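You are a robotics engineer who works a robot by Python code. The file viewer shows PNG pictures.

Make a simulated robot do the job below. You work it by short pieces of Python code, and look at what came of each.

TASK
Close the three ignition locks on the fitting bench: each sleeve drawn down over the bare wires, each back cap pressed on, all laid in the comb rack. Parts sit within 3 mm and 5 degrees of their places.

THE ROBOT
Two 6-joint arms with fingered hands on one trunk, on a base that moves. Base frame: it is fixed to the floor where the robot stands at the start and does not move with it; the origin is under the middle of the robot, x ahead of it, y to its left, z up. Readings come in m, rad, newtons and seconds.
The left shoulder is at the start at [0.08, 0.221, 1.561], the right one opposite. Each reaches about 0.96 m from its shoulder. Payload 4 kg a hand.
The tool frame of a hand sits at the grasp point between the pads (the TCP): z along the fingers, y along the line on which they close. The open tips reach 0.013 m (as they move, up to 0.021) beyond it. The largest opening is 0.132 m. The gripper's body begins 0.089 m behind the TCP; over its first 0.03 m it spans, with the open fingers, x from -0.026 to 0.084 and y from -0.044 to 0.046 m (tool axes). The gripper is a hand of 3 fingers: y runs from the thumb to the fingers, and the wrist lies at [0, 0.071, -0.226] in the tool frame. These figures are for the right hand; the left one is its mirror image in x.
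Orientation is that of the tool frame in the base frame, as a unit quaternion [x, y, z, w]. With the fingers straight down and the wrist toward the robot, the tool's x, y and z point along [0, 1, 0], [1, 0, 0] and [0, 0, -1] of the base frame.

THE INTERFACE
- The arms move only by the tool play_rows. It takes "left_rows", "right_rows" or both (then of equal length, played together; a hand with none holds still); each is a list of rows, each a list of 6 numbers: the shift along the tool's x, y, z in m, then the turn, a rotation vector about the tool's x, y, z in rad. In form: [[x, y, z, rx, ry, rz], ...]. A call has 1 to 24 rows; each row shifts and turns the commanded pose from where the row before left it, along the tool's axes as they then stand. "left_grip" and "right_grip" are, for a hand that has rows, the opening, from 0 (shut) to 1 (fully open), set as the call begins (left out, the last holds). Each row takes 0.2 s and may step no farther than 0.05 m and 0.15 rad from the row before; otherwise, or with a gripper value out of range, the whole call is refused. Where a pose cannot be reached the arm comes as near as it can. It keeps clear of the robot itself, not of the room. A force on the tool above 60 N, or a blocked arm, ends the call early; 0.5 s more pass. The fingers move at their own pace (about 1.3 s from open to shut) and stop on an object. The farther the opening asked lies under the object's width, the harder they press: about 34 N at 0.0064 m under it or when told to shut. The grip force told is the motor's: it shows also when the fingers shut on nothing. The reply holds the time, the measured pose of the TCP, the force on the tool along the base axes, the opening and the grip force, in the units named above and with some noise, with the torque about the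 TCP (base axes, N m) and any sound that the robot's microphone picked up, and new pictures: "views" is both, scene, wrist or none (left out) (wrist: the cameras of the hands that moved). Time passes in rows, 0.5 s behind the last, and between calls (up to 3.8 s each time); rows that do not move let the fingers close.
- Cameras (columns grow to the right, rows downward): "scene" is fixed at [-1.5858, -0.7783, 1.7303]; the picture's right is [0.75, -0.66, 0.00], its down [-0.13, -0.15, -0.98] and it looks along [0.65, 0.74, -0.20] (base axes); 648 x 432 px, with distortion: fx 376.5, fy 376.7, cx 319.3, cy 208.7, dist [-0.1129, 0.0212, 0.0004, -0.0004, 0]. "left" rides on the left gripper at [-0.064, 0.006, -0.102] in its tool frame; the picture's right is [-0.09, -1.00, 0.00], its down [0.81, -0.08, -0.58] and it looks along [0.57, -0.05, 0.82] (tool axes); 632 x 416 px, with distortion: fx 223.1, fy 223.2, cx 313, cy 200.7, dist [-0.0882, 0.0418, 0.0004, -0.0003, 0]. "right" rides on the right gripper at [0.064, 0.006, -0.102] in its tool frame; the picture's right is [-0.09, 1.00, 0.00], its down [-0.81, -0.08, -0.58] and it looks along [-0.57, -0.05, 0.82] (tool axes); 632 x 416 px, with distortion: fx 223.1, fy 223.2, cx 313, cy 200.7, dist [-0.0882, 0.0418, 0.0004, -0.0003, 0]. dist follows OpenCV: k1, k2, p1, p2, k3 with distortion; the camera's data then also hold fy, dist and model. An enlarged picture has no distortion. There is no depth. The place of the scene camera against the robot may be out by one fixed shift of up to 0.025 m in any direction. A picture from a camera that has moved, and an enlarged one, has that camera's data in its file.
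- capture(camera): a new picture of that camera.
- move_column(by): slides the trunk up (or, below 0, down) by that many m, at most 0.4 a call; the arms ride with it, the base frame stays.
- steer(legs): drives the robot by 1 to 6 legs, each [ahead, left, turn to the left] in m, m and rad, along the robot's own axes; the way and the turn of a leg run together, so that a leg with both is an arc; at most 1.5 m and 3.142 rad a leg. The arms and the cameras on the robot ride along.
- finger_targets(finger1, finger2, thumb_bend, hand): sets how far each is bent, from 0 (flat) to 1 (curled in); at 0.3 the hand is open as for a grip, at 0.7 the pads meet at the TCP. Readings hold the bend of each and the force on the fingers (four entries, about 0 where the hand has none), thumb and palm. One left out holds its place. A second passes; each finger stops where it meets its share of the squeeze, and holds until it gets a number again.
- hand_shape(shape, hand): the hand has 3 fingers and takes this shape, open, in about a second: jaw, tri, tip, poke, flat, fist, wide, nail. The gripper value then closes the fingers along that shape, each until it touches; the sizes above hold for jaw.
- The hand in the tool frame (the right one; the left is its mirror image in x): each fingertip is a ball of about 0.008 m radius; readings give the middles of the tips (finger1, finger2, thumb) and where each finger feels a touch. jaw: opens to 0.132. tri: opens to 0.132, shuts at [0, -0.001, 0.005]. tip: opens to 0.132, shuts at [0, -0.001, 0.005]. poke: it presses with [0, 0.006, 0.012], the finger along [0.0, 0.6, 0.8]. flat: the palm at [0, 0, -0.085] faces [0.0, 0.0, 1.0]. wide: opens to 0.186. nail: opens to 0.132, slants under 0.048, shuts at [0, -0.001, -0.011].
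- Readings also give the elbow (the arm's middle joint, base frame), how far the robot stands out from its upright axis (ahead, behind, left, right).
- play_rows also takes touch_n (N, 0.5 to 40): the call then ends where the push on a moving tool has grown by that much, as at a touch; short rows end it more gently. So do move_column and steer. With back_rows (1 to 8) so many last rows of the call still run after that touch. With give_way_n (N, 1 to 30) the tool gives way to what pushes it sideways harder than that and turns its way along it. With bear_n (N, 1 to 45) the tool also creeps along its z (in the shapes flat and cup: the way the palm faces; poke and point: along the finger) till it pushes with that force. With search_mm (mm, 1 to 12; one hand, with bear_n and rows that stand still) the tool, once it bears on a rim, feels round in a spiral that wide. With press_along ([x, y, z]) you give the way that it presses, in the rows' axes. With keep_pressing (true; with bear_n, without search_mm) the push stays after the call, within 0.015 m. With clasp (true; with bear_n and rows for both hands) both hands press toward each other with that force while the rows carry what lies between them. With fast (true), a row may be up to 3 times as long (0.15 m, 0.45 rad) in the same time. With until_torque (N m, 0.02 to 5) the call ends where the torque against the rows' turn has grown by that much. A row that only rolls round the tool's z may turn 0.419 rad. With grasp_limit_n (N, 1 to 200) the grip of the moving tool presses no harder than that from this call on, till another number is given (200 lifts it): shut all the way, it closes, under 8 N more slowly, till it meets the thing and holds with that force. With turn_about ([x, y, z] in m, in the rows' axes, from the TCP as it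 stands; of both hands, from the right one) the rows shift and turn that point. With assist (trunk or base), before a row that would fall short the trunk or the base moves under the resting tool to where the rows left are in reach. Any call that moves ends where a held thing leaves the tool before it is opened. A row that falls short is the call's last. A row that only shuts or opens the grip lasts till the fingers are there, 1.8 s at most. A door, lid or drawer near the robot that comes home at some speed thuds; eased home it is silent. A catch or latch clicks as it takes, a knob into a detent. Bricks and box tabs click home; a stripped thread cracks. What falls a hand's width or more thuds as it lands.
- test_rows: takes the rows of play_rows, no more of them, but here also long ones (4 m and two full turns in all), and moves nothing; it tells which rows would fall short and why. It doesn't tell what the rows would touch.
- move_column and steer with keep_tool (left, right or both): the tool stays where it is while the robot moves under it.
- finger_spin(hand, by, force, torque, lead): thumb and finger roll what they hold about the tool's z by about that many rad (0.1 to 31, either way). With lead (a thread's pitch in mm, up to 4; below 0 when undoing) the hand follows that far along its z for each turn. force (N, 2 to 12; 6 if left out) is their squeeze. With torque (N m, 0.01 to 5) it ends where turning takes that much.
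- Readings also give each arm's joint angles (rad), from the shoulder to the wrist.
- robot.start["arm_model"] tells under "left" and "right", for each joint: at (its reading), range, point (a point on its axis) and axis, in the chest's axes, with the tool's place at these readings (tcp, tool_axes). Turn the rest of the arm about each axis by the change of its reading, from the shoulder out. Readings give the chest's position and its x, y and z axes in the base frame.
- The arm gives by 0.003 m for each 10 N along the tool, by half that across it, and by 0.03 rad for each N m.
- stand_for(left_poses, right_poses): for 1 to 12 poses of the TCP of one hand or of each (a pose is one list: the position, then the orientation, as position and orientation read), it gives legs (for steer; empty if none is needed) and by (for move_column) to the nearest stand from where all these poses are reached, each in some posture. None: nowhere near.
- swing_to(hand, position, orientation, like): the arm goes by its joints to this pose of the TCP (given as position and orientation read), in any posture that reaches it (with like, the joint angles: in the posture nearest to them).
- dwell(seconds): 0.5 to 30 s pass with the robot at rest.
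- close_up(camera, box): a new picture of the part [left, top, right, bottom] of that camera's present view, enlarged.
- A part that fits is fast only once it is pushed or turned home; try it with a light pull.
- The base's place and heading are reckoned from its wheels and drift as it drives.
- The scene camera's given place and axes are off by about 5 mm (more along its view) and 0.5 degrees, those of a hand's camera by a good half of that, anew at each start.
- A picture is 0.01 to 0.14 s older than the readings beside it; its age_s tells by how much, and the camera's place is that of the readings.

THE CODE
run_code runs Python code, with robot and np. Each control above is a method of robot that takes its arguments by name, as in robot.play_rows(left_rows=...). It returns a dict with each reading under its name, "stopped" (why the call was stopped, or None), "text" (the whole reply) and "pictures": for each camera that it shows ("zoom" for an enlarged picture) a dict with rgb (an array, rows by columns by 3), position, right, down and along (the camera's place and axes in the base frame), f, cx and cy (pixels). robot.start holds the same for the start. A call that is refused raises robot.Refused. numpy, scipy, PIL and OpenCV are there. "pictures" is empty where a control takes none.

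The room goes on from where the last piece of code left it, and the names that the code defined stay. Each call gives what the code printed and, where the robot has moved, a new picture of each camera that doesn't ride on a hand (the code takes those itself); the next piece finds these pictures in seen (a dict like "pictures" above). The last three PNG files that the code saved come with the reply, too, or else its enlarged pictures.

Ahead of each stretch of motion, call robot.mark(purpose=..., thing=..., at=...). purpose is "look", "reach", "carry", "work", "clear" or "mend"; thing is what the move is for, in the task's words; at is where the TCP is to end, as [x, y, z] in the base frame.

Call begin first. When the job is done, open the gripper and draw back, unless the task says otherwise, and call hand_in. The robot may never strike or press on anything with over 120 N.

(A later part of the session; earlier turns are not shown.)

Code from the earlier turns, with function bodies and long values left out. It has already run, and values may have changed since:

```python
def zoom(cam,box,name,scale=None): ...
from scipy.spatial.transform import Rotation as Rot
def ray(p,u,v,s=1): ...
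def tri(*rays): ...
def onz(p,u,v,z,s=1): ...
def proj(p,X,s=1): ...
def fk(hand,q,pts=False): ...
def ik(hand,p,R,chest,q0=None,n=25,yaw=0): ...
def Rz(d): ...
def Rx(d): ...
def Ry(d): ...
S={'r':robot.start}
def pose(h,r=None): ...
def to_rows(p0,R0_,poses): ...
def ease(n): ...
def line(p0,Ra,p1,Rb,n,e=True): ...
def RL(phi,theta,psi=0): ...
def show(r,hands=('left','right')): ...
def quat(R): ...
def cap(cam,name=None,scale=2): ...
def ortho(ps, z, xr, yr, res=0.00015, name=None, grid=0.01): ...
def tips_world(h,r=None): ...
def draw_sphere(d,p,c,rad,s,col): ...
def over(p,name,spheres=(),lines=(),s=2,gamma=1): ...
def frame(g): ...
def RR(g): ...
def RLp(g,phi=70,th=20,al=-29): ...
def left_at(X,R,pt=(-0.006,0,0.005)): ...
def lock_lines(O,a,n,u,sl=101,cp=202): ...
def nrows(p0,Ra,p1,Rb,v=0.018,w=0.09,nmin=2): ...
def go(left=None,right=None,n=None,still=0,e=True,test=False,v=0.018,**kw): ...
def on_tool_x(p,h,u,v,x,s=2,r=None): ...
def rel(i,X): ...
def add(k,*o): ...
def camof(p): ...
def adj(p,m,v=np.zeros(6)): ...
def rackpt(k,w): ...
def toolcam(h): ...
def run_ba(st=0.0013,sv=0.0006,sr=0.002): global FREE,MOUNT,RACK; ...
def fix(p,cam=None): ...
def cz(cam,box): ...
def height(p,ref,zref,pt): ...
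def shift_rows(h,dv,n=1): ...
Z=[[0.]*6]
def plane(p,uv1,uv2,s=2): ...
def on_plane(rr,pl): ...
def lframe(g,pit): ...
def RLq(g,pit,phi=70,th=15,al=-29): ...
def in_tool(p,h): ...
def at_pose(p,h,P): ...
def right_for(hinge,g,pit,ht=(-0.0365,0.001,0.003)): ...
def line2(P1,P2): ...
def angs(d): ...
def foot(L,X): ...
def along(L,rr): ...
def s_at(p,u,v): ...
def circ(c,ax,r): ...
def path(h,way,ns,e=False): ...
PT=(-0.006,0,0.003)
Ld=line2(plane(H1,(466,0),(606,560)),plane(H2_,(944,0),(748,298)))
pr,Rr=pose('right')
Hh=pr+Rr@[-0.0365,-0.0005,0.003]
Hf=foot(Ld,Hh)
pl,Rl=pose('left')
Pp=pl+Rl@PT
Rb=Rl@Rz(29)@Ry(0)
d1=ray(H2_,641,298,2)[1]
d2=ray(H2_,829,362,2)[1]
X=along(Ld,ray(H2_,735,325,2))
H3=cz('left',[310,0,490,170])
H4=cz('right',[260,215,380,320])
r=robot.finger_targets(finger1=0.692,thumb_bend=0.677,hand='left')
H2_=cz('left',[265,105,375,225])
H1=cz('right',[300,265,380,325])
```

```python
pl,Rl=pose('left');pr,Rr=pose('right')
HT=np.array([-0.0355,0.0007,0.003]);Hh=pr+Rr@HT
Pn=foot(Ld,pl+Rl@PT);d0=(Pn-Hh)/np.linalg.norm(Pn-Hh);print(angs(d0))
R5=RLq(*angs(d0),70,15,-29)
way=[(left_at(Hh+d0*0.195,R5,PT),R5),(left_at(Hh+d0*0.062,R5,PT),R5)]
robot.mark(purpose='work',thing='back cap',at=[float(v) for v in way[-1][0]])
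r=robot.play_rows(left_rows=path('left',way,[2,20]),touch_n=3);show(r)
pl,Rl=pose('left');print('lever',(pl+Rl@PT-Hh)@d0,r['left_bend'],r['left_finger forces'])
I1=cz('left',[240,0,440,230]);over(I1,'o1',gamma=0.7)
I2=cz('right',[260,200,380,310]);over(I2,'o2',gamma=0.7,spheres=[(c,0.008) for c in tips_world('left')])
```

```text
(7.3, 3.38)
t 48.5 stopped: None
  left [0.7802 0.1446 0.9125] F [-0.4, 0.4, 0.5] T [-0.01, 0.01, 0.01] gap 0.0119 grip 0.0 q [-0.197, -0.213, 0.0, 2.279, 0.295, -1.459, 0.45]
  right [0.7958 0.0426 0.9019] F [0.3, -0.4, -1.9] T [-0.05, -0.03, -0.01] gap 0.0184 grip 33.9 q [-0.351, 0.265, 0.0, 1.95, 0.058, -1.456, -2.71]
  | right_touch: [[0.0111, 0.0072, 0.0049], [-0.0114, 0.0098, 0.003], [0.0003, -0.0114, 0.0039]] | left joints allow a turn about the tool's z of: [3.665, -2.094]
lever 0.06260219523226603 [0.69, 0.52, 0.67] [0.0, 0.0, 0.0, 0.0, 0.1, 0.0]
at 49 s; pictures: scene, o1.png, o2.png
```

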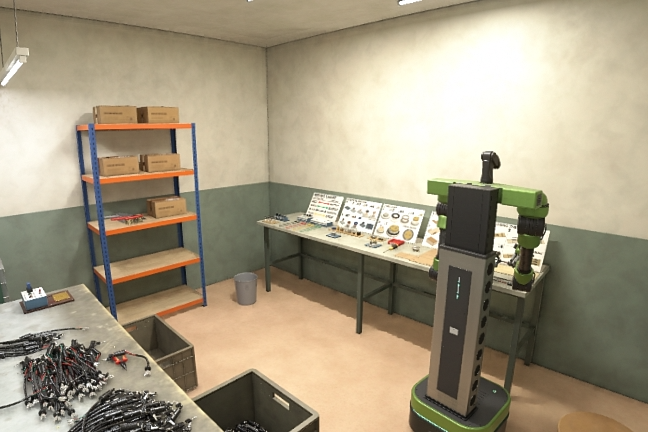

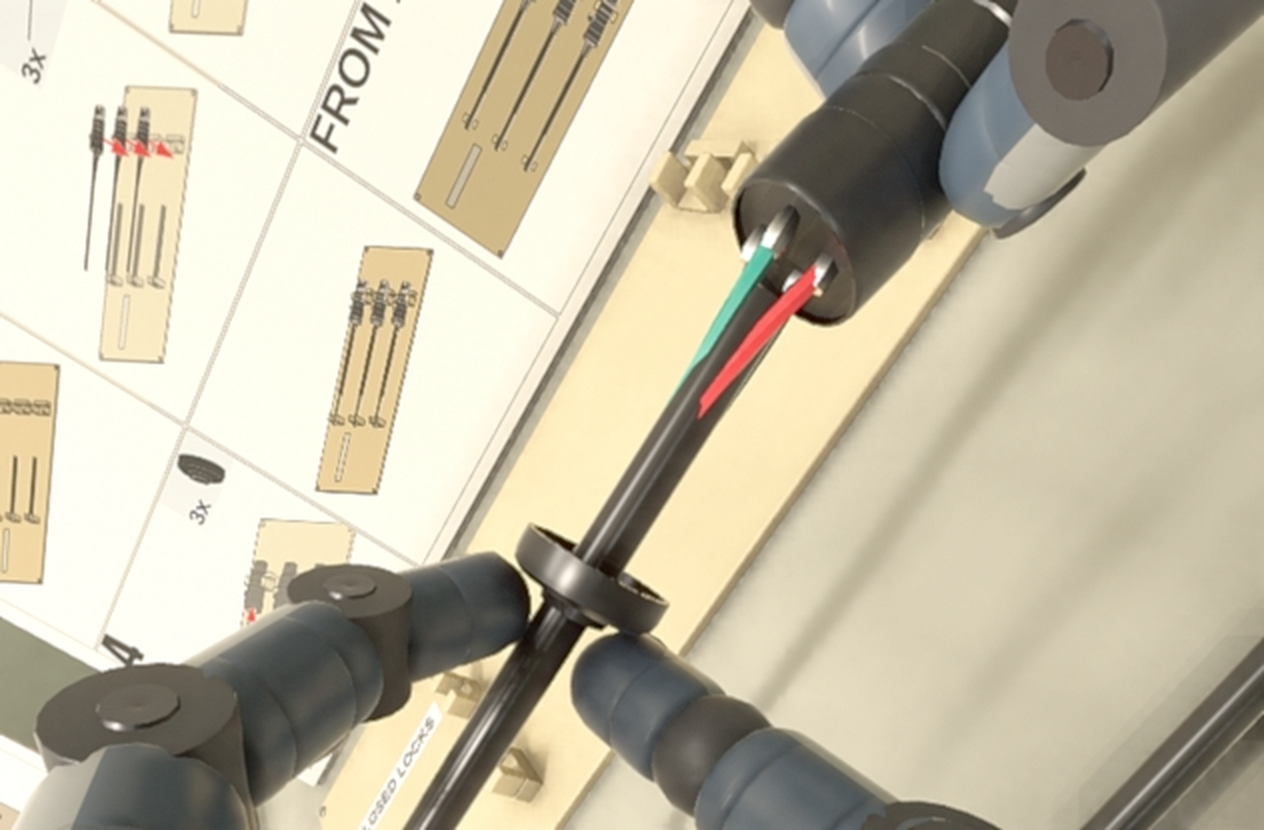

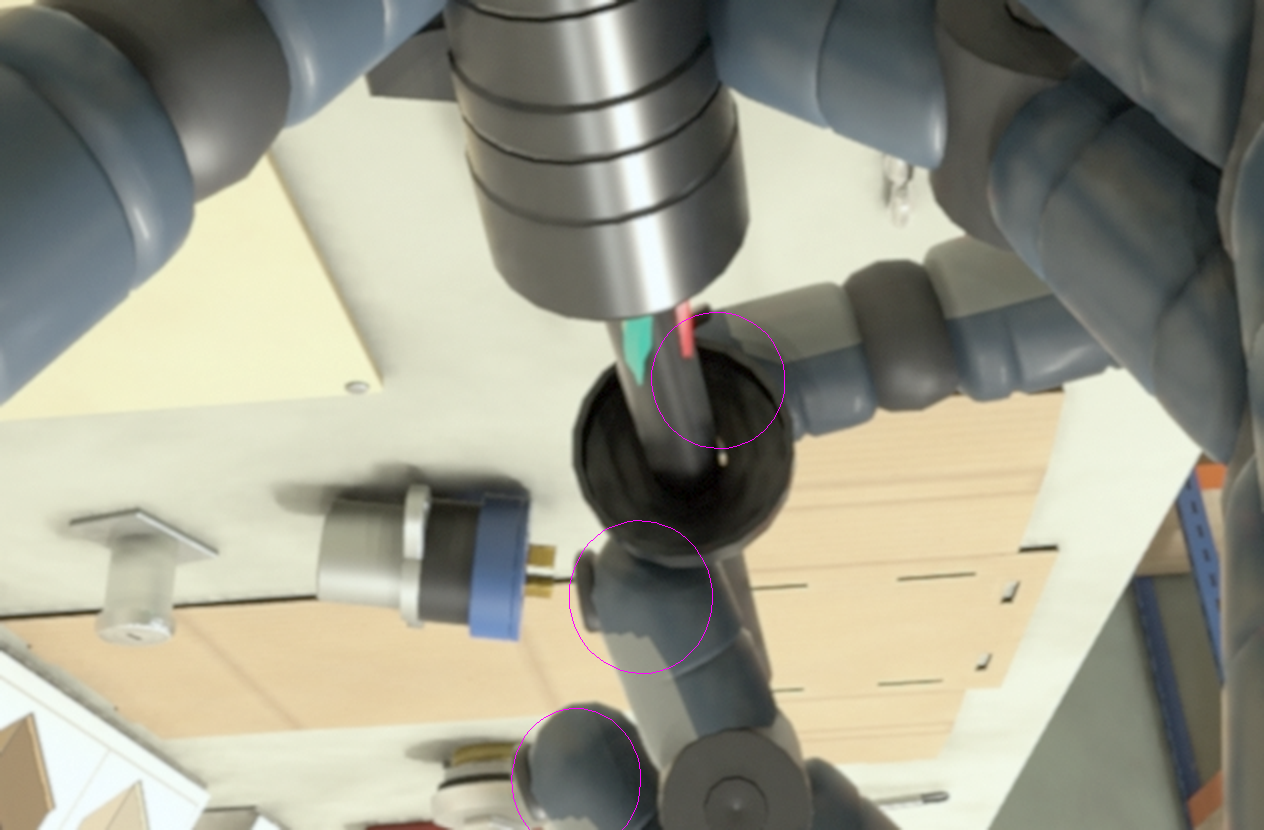

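```python
def barrel_lines(H,ab,nb=None):
    # H: centre of the back face, ab: axis toward the lead
    L=[circ(H,ab,0.011),circ(H-ab*0.0105,ab,0.011),circ(H-ab*0.047,ab,0.0096),[H-ab*0.065,H+ab*0.03]]
    return L
pr,Rr=pose('right');ab=Rr@np.array([-1,0.05,0]);ab/=np.linalg.norm(ab);print(angs(ab))
I3=cz('left',[335,0,445,100]);over(I3,'o1',gamma=0.6,lines=barrel_lines(Hh,ab))
I4=cz('right',[255,120,375,255]);over(I4,'o2',gamma=0.6,lines=barrel_lines(Hh,ab))
```

```text
(6.56, 19.21)
at 49 s; pictures: o1.png, o2.png
```

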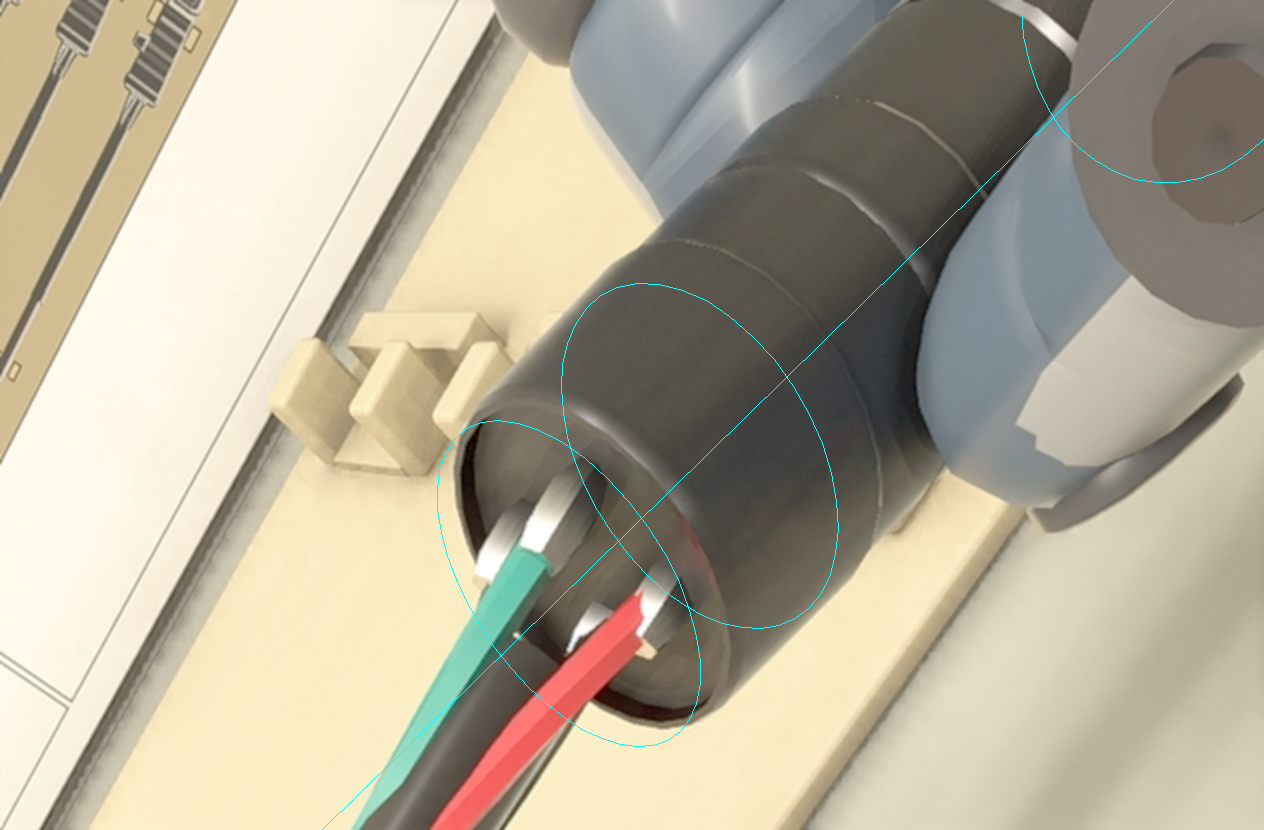

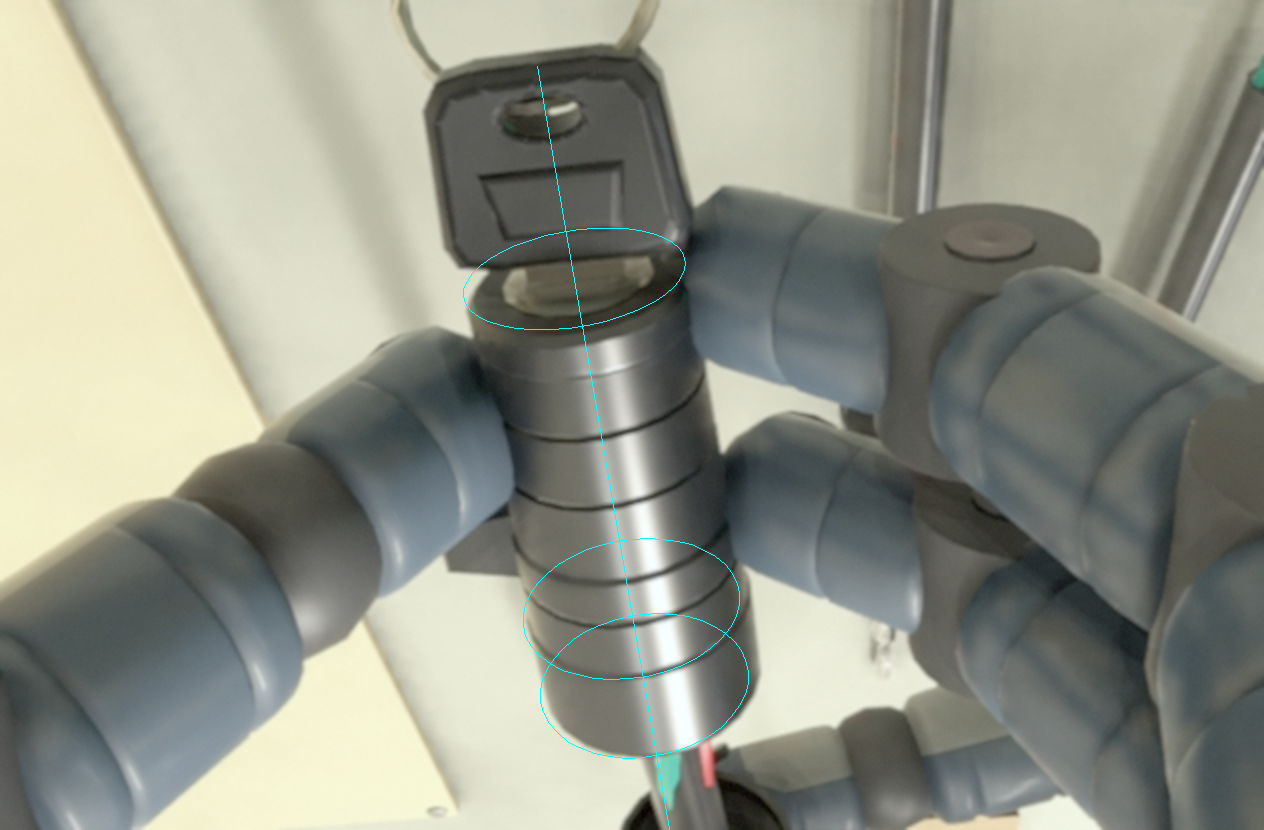

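```python
HT=np.array([-0.0350,0.0012,0.003]);pr,Rr=pose('right');Hh=pr+Rr@HT
pl,Rl=pose('left');Pn=pl+Rl@PT;d0=(Pn-Hh)/np.linalg.norm(Pn-Hh);print(angs(d0))
d1_,n1_,u1_=lframe(7.2,2.5)
R6=RLq(7.2,2.5,88,15,-29)
p6=left_at(Hh+d1_*0.0215+[0,0,0.0008],R6,PT)
Rr2=Rot.from_rotvec(n1_*np.radians(-14.5)).as_matrix()@Rr;pr2=Hh-Rr2@HT
lr=to_rows(pl,Rl,line(pl,Rl,p6,R6,7))+Z*6
rr=Z*6+to_rows(pr,Rr,line(pr,Rr,pr2,Rr2,5))+Z*2
print(robot.test_rows(left_rows=lr,right_rows=rr)['text'])
print(robot.test_rows(left_rows=to_rows(pl,Rl,[(p6,R6),(p6-d1_*0.018,R6)]),right_rows=to_rows(pr,Rr,[(pr2,Rr2)]*2))['text'])
```

```text
(8.29, 3.37)
every row is in reach
left fingertips at the last pose, as now bent (base frame): [[0.793, 0.096, 0.924], [0.797, 0.13, 0.938], [0.789, 0.096, 0.896]]
right fingertips at the last pose, as now bent (base frame): [[0.785, 0.03, 0.905], [0.781, 0.054, 0.908], [0.813, 0.044, 0.908]]
every row is in reach
left fingertips at the last pose, as now bent (base frame): [[0.795, 0.078, 0.923], [0.799, 0.112, 0.937], [0.792, 0.078, 0.896]]
right fingertips at the last pose, as now bent (base frame): [[0.785, 0.03, 0.905], [0.781, 0.054, 0.908], [0.813, 0.044, 0.908]]
at 49 s; pictures: scene
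```

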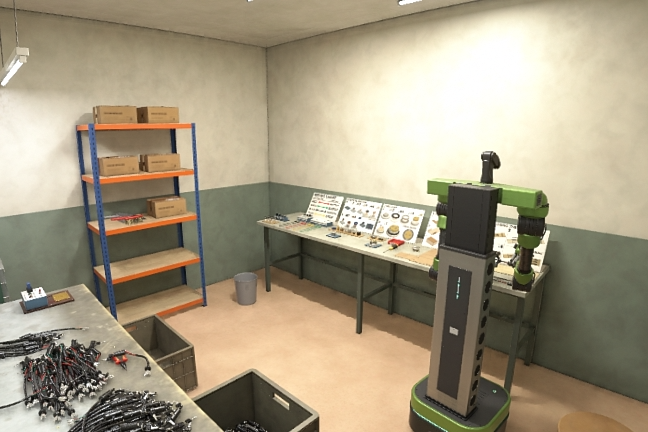

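```python
p6=p6-n1_*0.0008
lr=to_rows(pl,Rl,line(pl,Rl,p6,R6,7))+Z*6
robot.mark(purpose='work',thing='back cap',at=[float(v) for v in p6])
r=robot.play_rows(left_rows=lr,right_rows=rr);show(r)
pl,Rl=pose('left');pr,Rr=pose('right');Hh=pr+Rr@HT;print('pinch rel hinge',np.array([d1_,n1_,u1_])@(pl+Rl@PT-Hh))
I1=cz('left',[265,60,425,220]);over(I1,'o1',gamma=0.6)
I2=cz('right',[265,180,375,285]);over(I2,'o2',gamma=0.6,spheres=[(c,0.008) for c in tips_world('left')])
over(cap('left'),'o3')
```

```text
t 51.2 stopped: None
  left [0.7856 0.1021 0.9098] F [0.2, 0.3, -0.1] T [0.0, 0.0, 0.0] gap 0.0119 grip 0.1 q [-0.363, -0.305, 0.0, 2.157, 0.154, -0.939, 0.426]
  right [0.7958 0.0427 0.9106] F [0.4, -1.2, -0.6] T [0.01, -0.01, 0.01] gap 0.0186 grip 33.6 q [-0.471, 0.33, 0.0, 1.92, -0.202, -1.559, -2.773]
  | left_mean force: [0.05, -0.08, 0.3] | right_mean force: [0.16, -0.35, -0.13] | right_touch: [[0.0107, 0.0071, 0.0049], [-0.0116, 0.0098, 0.0038], [-0.0005, -0.0118, 0.0035]] | left joints allow a turn about the tool's z of: [3.665, -2.094] | right joints allow a turn about the tool's z of: [1.047, -0.175]
pinch rel hinge [ 0.0192 -0.0021  0.0011]
at 52 s; pictures: scene, o1.png, o2.png, o3.png
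```

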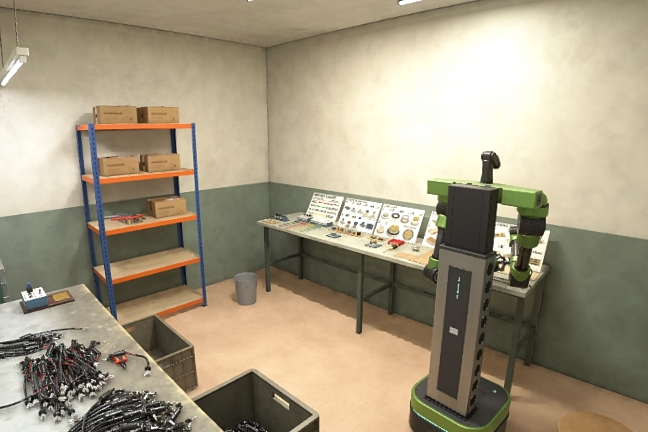

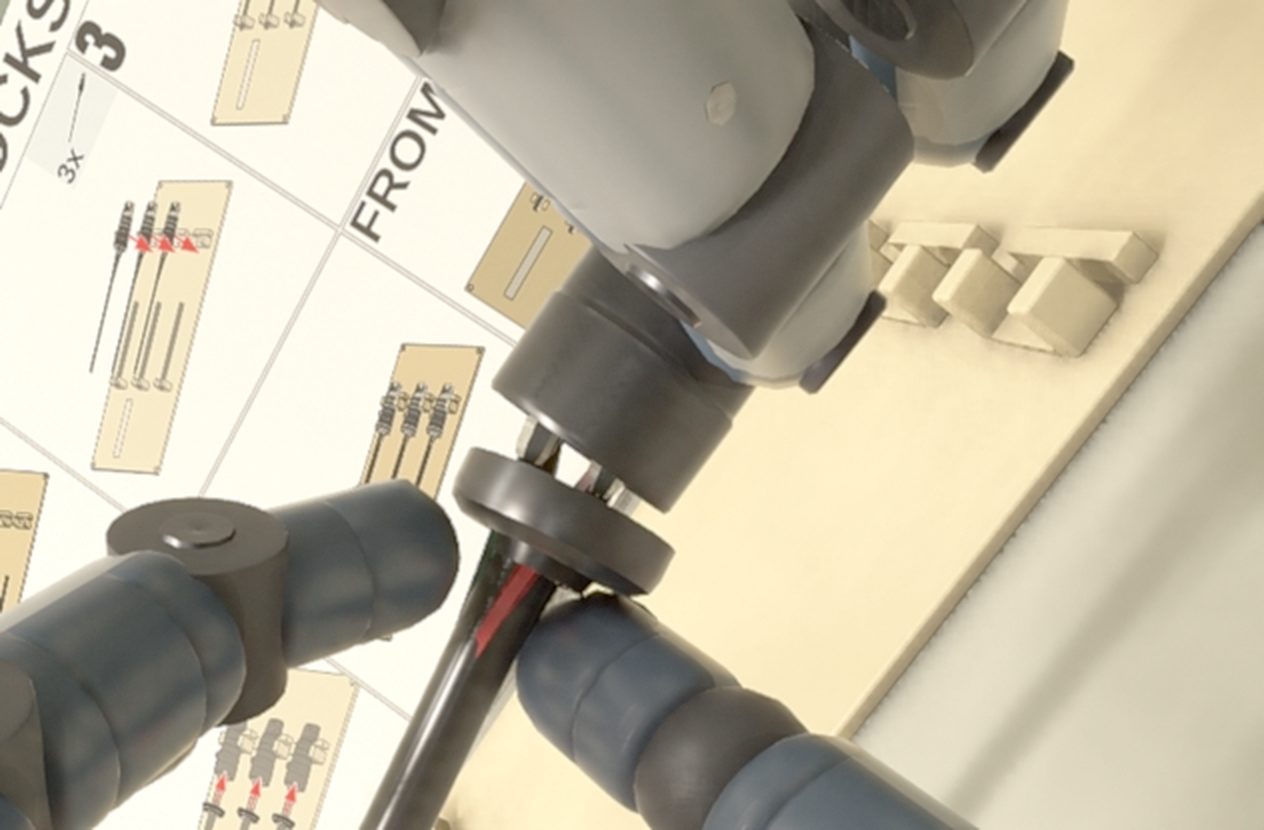

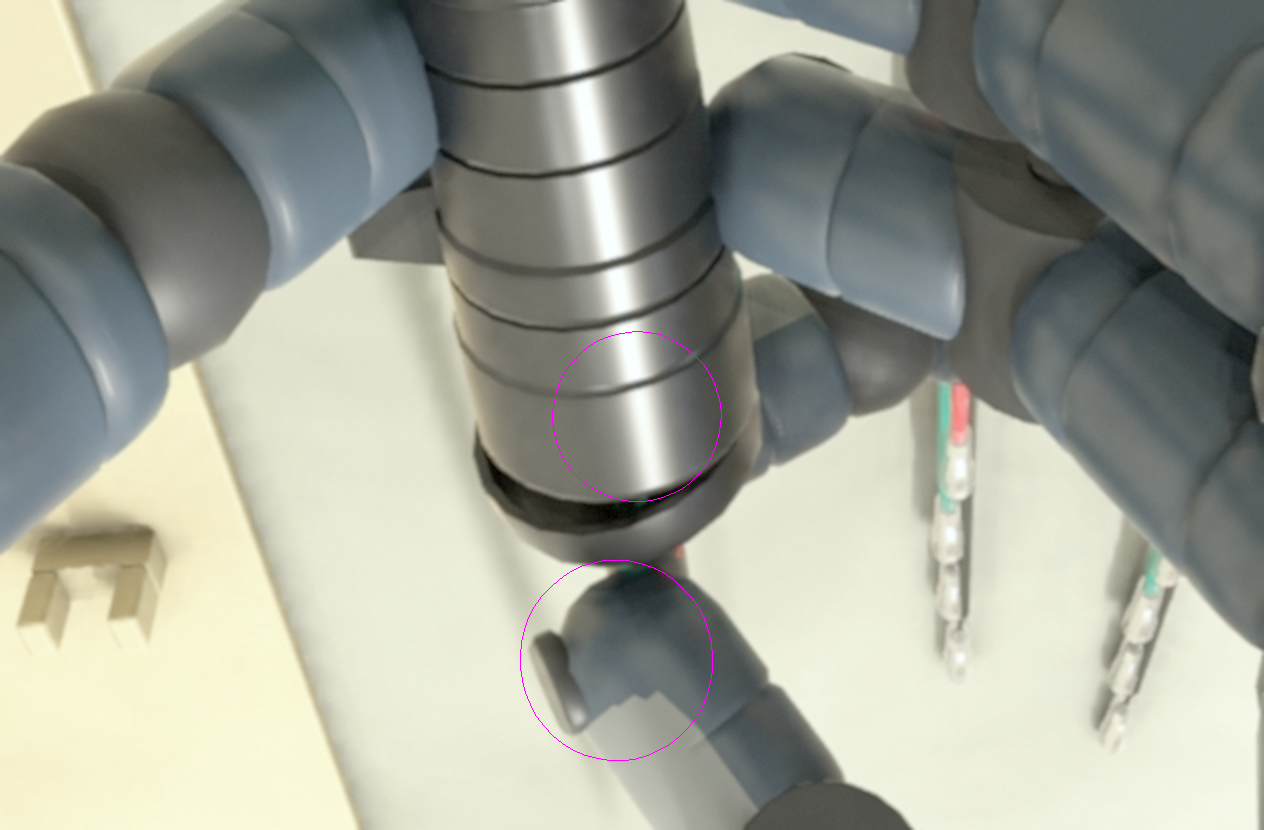

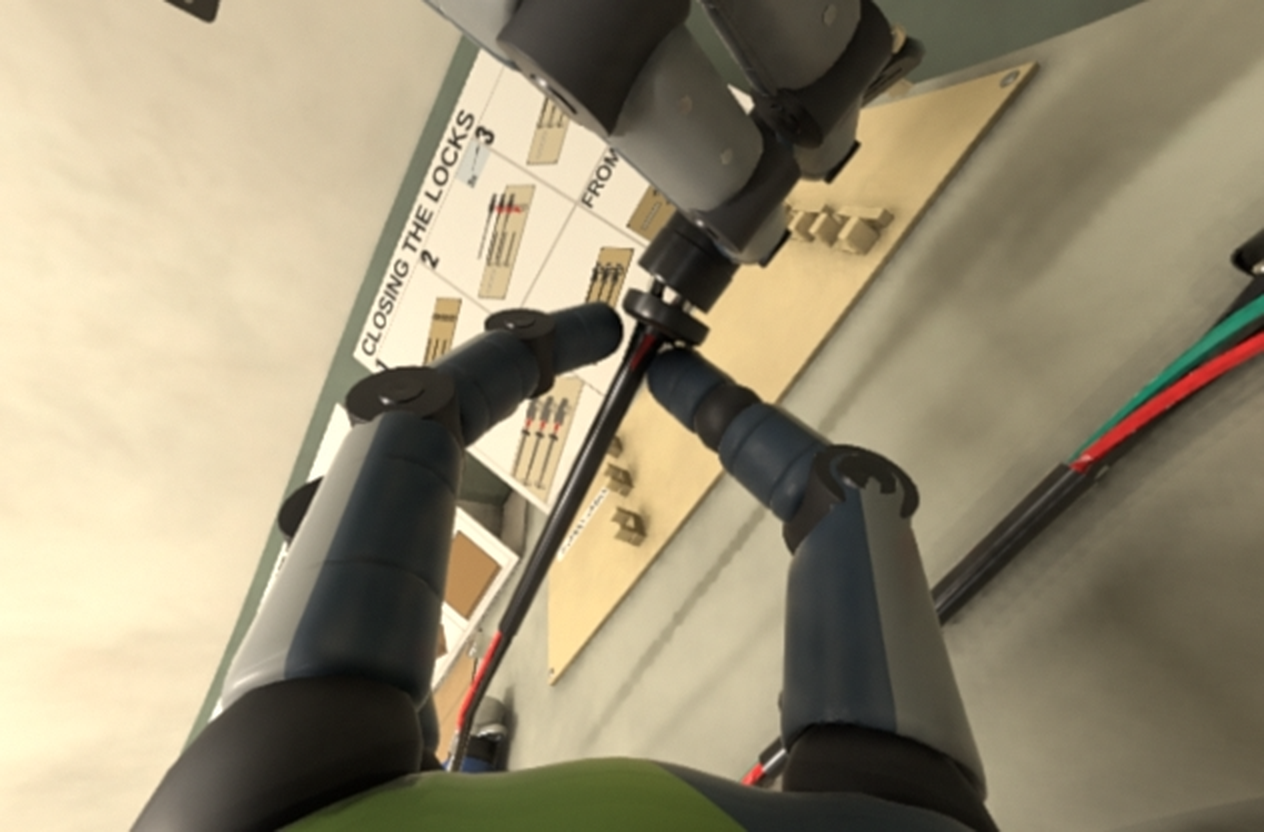

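```python
pl0=pl.copy()
robot.mark(purpose='work',thing='back cap',at=[float(v) for v in pl-d1_*0.011+u1_*0.0023])
rows=shift_rows('left',u1_*0.0025-n1_*0.0005)+Z+shift_rows('left',-d1_*0.018,10)
r=robot.play_rows(left_rows=rows,touch_n=18);show(r)
pl,Rl=pose('left');pr,Rr=pose('right');Hh=pr+Rr@HT;print('pinch rel hinge',np.array([d1_,n1_,u1_])@(pl+Rl@PT-Hh),r['left_finger forces'],r['right_finger forces'],r['left_bend'])
I1=cz('left',[265,90,385,220]);over(I1,'o1',gamma=0.6)
I2=cz('right',[255,120,375,275]);over(I2,'o2',gamma=0.6)
```

```text
t 55.0 stopped: None
  left [0.7887 0.0873 0.9116] F [-0.7, 14.1, -0.2] T [0.19, 0.01, 0.04] gap 0.0109 grip 8.2 q [-0.412, -0.283, 0.0, 2.145, 0.094, -0.949, 0.492]
  right [0.7955 0.0378 0.9129] F [1.0, -13.4, 1.6] T [-0.15, -0.04, -0.05] gap 0.0191 grip 34.2 q [-0.464, 0.328, 0.0, 1.923, -0.208, -1.562, -2.78]
  | left_touch: [[-0.0128, 0.0026, 0.004], -, [-0.0061, -0.0162, 0.0064]] | right_touch: [[0.0109, 0.0069, 0.0044], [-0.0118, 0.0095, 0.0032], [0.0006, -0.0123, 0.0028]] | left joints allow a turn about the tool's z of: [3.665, -1.92]
pinch rel hinge [ 0.0089 -0.      0.0012] [1.4, 0.0, 0.1, 0.0, 14.1, 0.0] [18.1, 16.0, 0.1, 0.0, 34.3, 0.0] [0.7, 0.52, 0.66]
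at 55 s; pictures: scene, o1.png, o2.png
```

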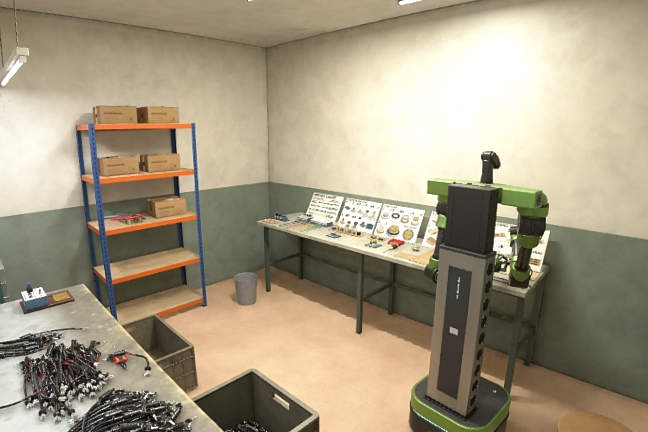

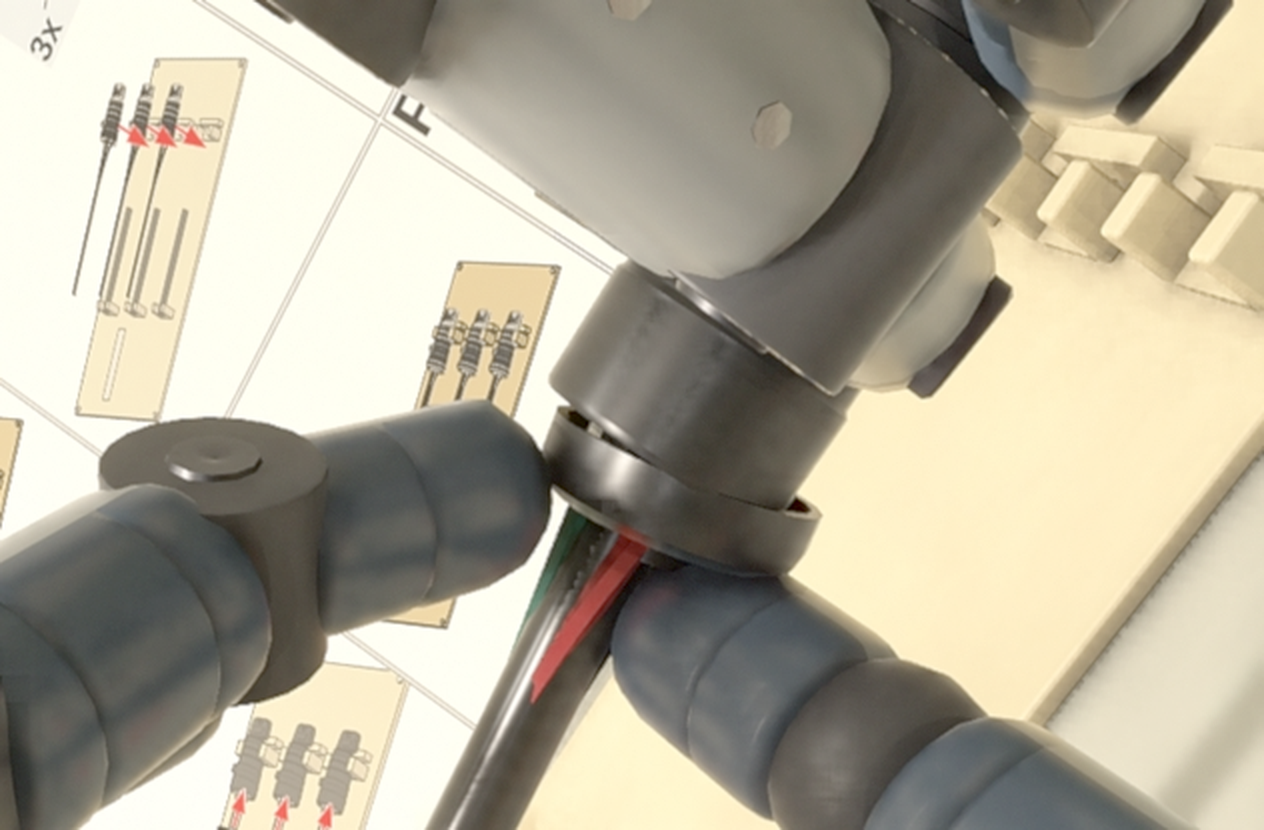

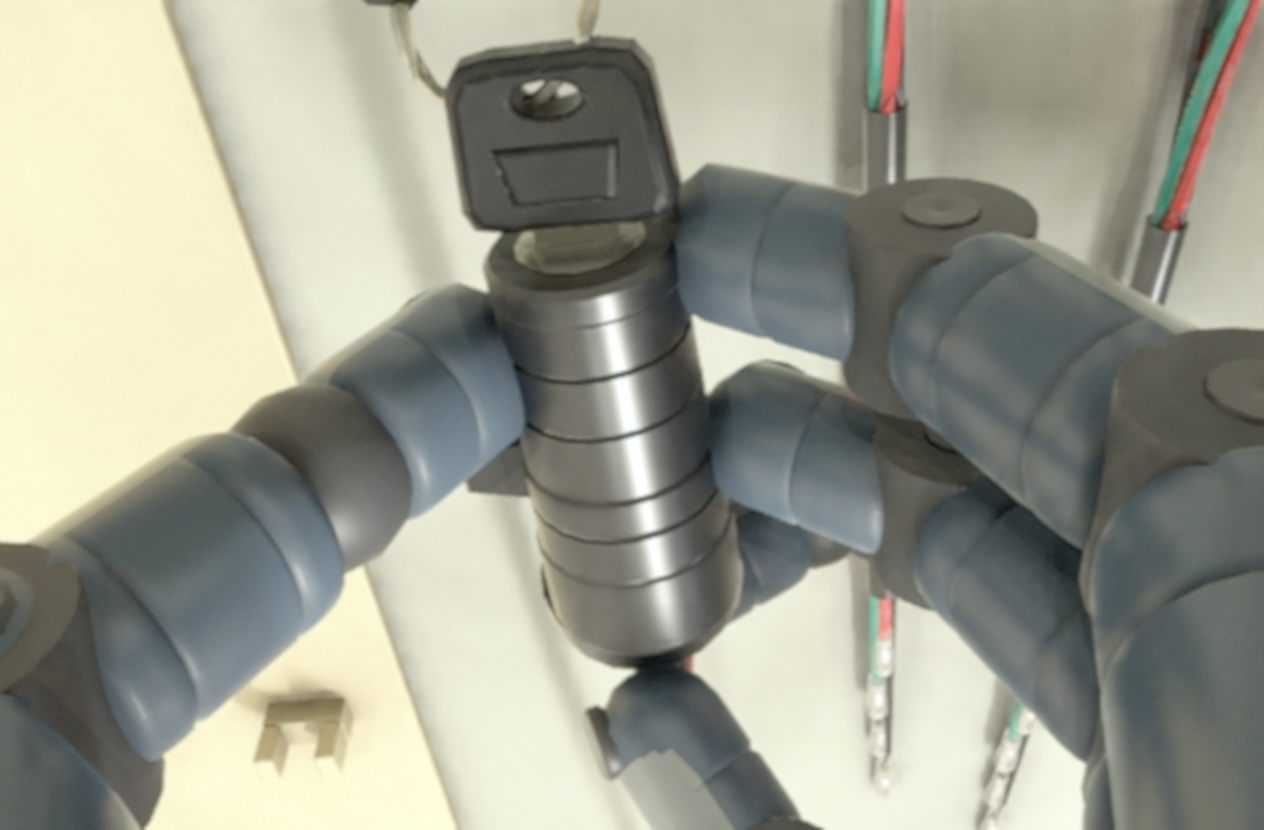

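```python
pl,Rl=pose('left');Pn=pl+Rl@PT
R7=Rl@Rz(5)
p7=left_at(Pn+d1_*0.0075,R7,PT)
robot.mark(purpose='mend',thing='back cap',at=[float(v) for v in p7])
rows=to_rows(pl,Rl,line(pl,Rl,p7+d1_*0.003,R7,3))   # 3 mm of it is the arm's own give
r=robot.play_rows(left_rows=rows);show(r)
r=robot.finger_targets(finger1=0.712,hand='left');show(r)
pl,Rl=pose('left');pr,Rr=pose('right');Hh=pr+Rr@HT;print('pinch rel hinge',np.array([d1_,n1_,u1_])@(pl+Rl@PT-Hh),r['left_finger forces'],r['left_bend'],r['left_fingertips'])
I1=cz('left',[265,90,385,220]);over(I1,'o1',gamma=0.6)
ab=Rr@np.array([-1,0.06,0]);ab/=np.linalg.norm(ab);print(angs(ab))
I2=cz('right',[255,120,375,255]);over(I2,'o2',gamma=0.6,lines=barrel_lines(Hh,ab))
```

```text
t 56.5 stopped: stopped in row 3 (left hand): the held thing left the tool; the commanded pose is now the measured one
  left [0.7876 0.0943 0.9128] F [0.0, 0.5, -0.7] T [0.03, 0.0, -0.03] gap 0.011 grip 0.2 q [-0.405, -0.288, 0.0, 2.159, 0.051, -0.979, 0.445]
  right [0.7974 0.0424 0.9118] F [0.1, -0.5, 0.4] T [-0.04, 0.01, 0.0] gap 0.0191 grip 33.3 q [-0.469, 0.33, 0.0, 1.92, -0.202, -1.559, -2.772]
  | left_touch: [-, -, [-0.0021, -0.0055, 0.0045]] | right_touch: [[0.0102, 0.0068, 0.0039], [-0.0121, 0.01, 0.0029], [-0.0003, -0.0123, 0.0026]] | left joints allow a turn about the tool's z of: [3.665, -2.094] | stopped in row 3 (left hand): the held thing left the tool; the commanded pose is now the measured one
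t 57.9 stopped: None
  left [0.7876 0.0943 0.9131] F [0.3, -0.4, 0.9] T [-0.02, -0.02, 0.03] gap 0.0129 grip 0.3 q [-0.405, -0.288, 0.0, 2.161, 0.051, -0.979, 0.445]
  right [0.7974 0.0421 0.9115] F [0.1, -1.0, -0.9] T [-0.08, 0.01, 0.01] gap 0.0191 grip 33.9 q [-0.469, 0.33, 0.0, 1.92, -0.202, -1.559, -2.773]
  | left_mean force: [-0.46, 0.29, -0.29] | left_touch: [-, -, [-0.0077, -0.02, 0.0033]] | right_mean force: [0.38, -0.12, -0.34] | right_touch: [[0.011, 0.0072, 0.0044], [-0.0119, 0.0098, 0.0032], [-0.0009, -0.0115, 0.0036]]
pinch rel hinge [ 0.0119 -0.0026  0.0033] [0.1, 0.0, 0.1, 0.1, 0.6, 0.0] [0.7, 0.52, 0.63] [[-0.0115, 0.0067, 0.0045], [0.0113, 0.0385, 0.0056], [-0.0002, -0.0175, 0.0016]]
(7.12, 4.71)
at 58 s; pictures: scene, o1.png, o2.png
```

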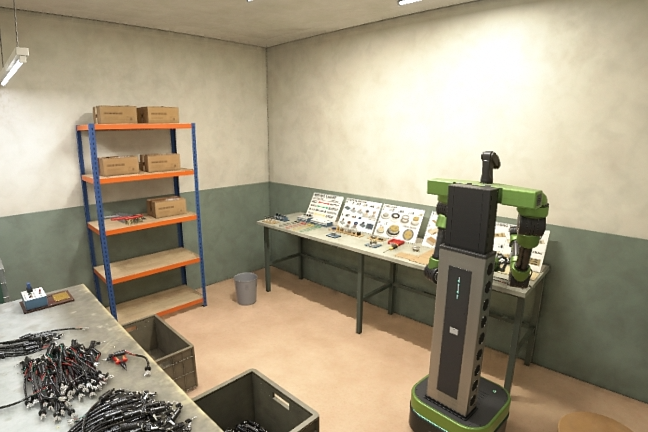

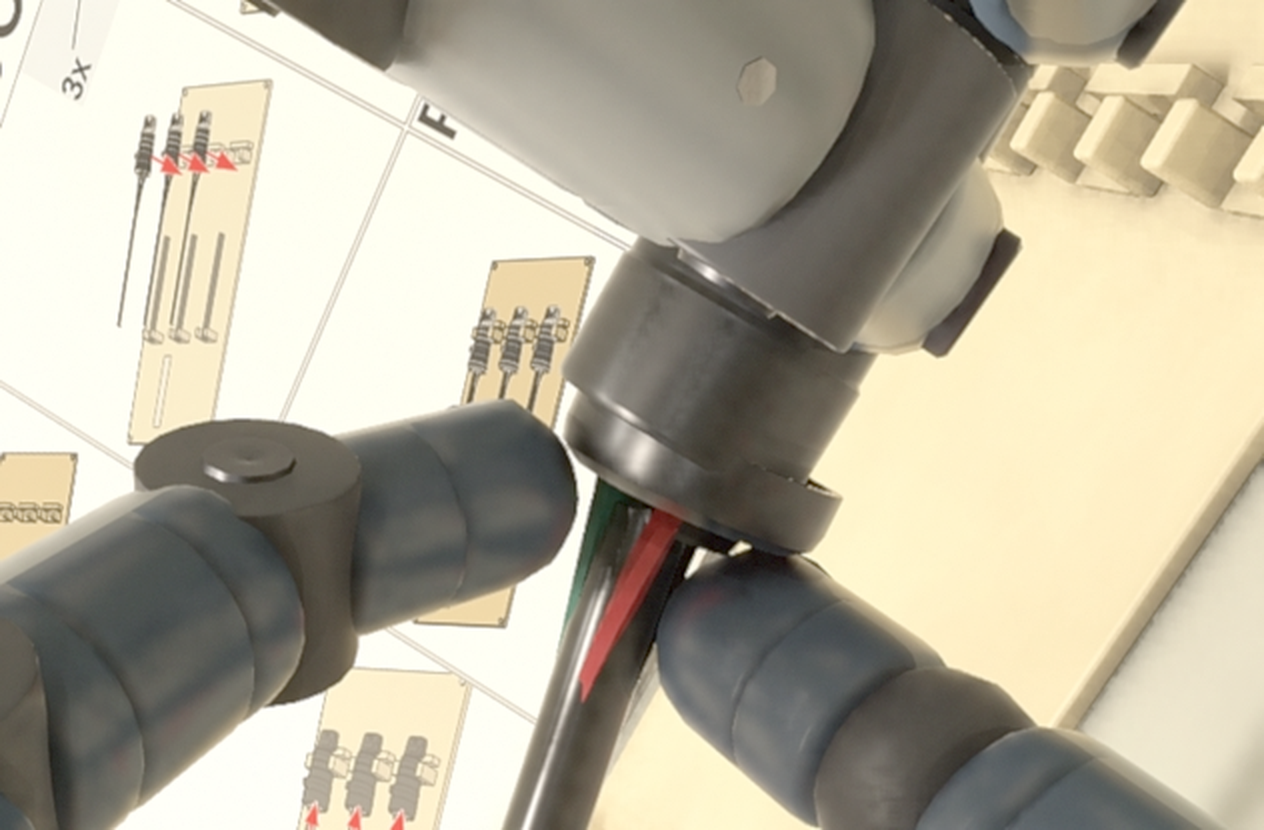

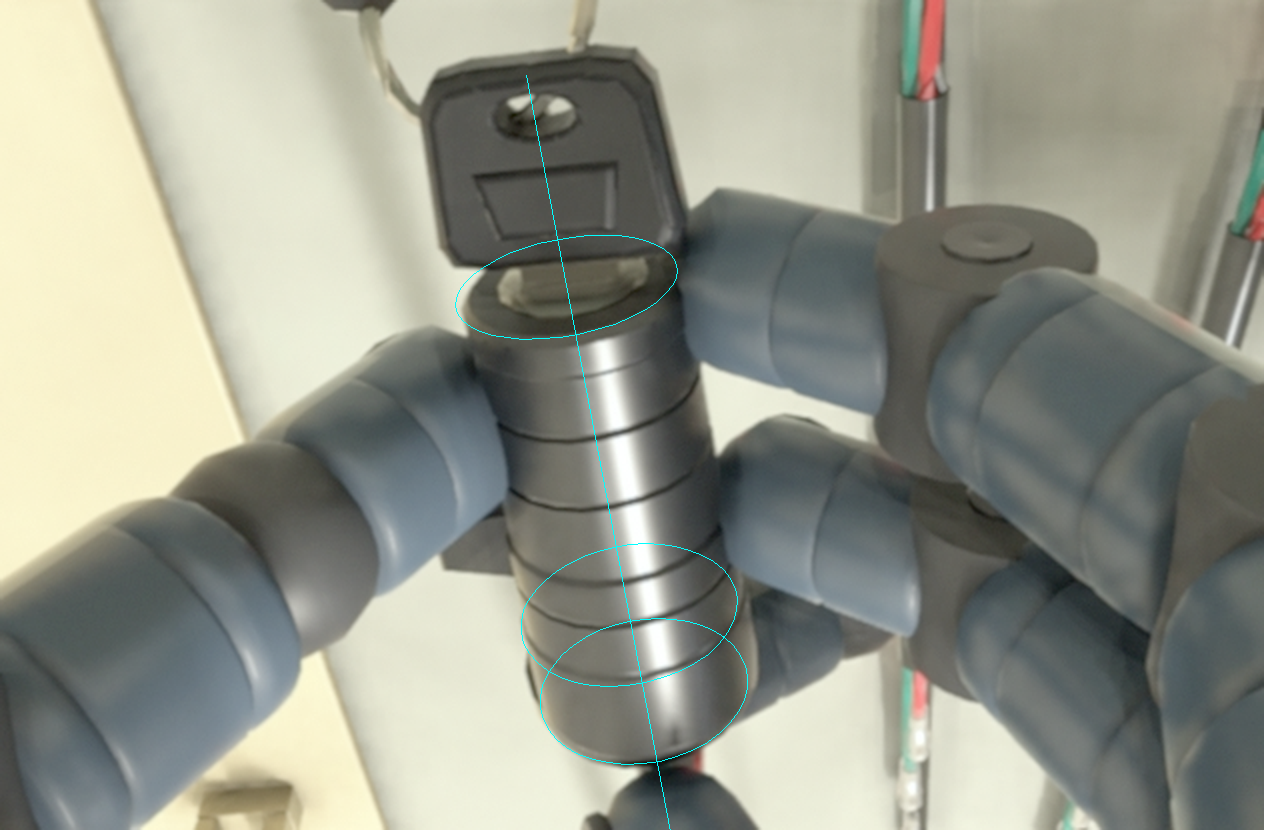

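```python
def side_pts(p,pts,H,nrm):
    return [on_plane(ray(p,u,v,2),(H,nrm)) for u,v in pts]
pl,Rl=pose('left');pr,Rr=pose('right');Hh=pr+Rr@HT
J=at_pose(I1,'left',(pl,Rl))
ab_,nb_,ub_=lframe(7.1,3.5);Fb=np.array([ab_,nb_,ub_])
names=['barrel top','barrel bottom','barrel top fwd','barrel bottom fwd','cap rim top','cap rim bottom','cap back top','cap back bottom','finger c','thumb c','sleeve']
X=side_pts(J,[(565,375),(812,480),(628,250),(857,392),(592,389),(842,497),(570,448),(812,549),(483,495),(757,650),(555,830)],Hh,nb_)
for k,x in zip(names,X): print(k,(Fb@(x-Hh)*1e3).round(1))
print('tips',[(Fb@(t-Hh)*1e3).round(1) for t in tips_world('left')])
I5=cz('right',[285,205,355,262]);over(I5,'o1',gamma=0.5,spheres=[(c,0.008) for c in tips_world('left')],lines=barrel_lines(Hh,ab))
```

```text
barrel top [-1.2  0.  10.4]
barrel bottom [ -3.8   0.  -13.7]
barrel top fwd [-12.3   0.   10.8]
barrel bottom fwd [-12.1  -0.  -12.9]
cap rim top [-1.2 -0.   7.8]
cap rim bottom [ -3.8   0.  -17.1]
cap back top [4.  0.  6.9]
cap back bottom [  1.5   0.  -17.3]
finger c [11.   0.  11.6]
thumb c [ 12.   0. -18.]
sleeve [ 36.4  -0.  -10.2]
tips [array([ 9.5, -1.5, 11.5]), array([42.2,  9. , 30.3]), array([ 10.2,  -5.1, -15.1])]
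at 58 s; pictures: o1.png
```

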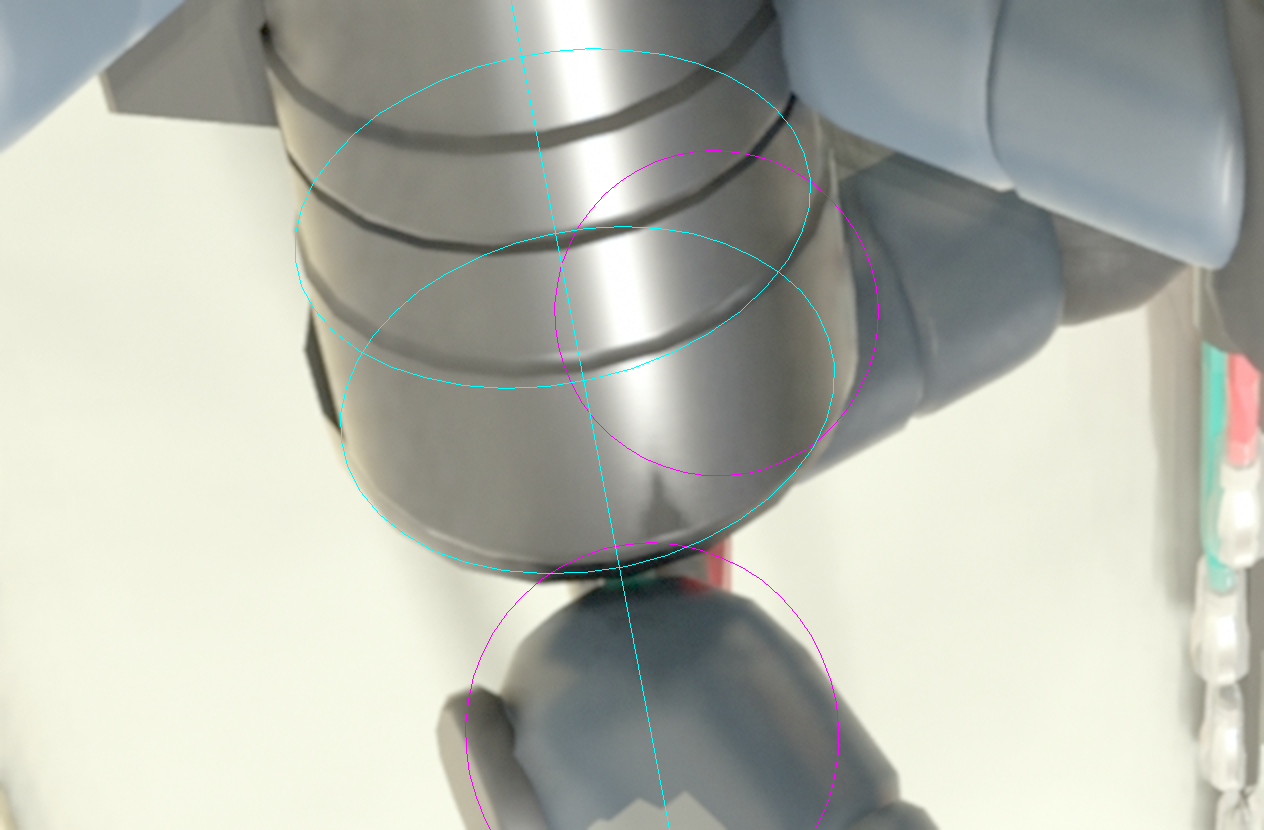

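```python
PT2=np.array([-0.006,0.00075,0.0035])
R8=RLq(7.1,-1.5,88,20,-18.4)
p8=left_at(Hh+Fb.T@np.array([0.0038,-0.0012,-0.004]),R8,PT2)
rows=Z*2+to_rows(pl,Rl,line(pl,Rl,p8,R8,4))+Z
print(robot.test_rows(left_rows=rows)['text'])
robot.mark(purpose='mend',thing='back cap',at=[float(v) for v in p8])
r=robot.play_rows(left_rows=rows,left_grip=0.21);show(r)
def side_view(name='o1',box=(255,85,395,235)):
    global pl,Rl,pr,Rr,Hh,J
    pl,Rl=pose('left');pr,Rr=pose('right');Hh=pr+Rr@HT
    J=at_pose(cz('left',list(box)),'left',(pl,Rl));over(J,name,gamma=0.6)
    print('tips',[(Fb@(t-Hh)*1e3).round(1) for t in tips_world('left')],S['r']['left_bend'],S['r']['left_finger forces'])
side_view()
I5=cz('right',[270,195,370,275]);over(I5,'o2',gamma=0.5,spheres=[(c,0.008) for c in tips_world('left')])
```

```text
every row is in reach
left fingertips at the last pose, as now bent (base frame): [[0.793, 0.078, 0.915], [0.801, 0.111, 0.935], [0.79, 0.081, 0.887]]
t 60.0 stopped: None
  left [0.7908 0.0872 0.9038] F [0.3, 0.1, 0.6] T [0.03, 0.0, 0.0] gap 0.0269 grip 0.0 q [-0.361, -0.286, 0.0, 2.122, 0.154, -0.941, 0.274]
  right [0.7974 0.0423 0.9115] F [-0.6, 0.6, -0.6] T [-0.01, 0.03, -0.02] gap 0.0191 grip 34.4 q [-0.471, 0.33, 0.0, 1.92, -0.204, -1.559, -2.773]
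  | right_touch: [[0.011, 0.0065, 0.0046], [-0.0113, 0.0104, 0.0039], [-0.0004, -0.012, 0.0032]] | left joints allow a turn about the tool's z of: [3.316, -2.269]
tips [array([ 6.1,  1.5, 16.9]), array([26.8,  9.5,  6.9]), array([ -0.2,  -0.6, -28.4])] [0.62, 0.62, 0.62] [0.1, 0.0, 0.0, 0.0, 0.0, 0.0]
at 60 s; pictures: scene, o1.png, o2.png
```

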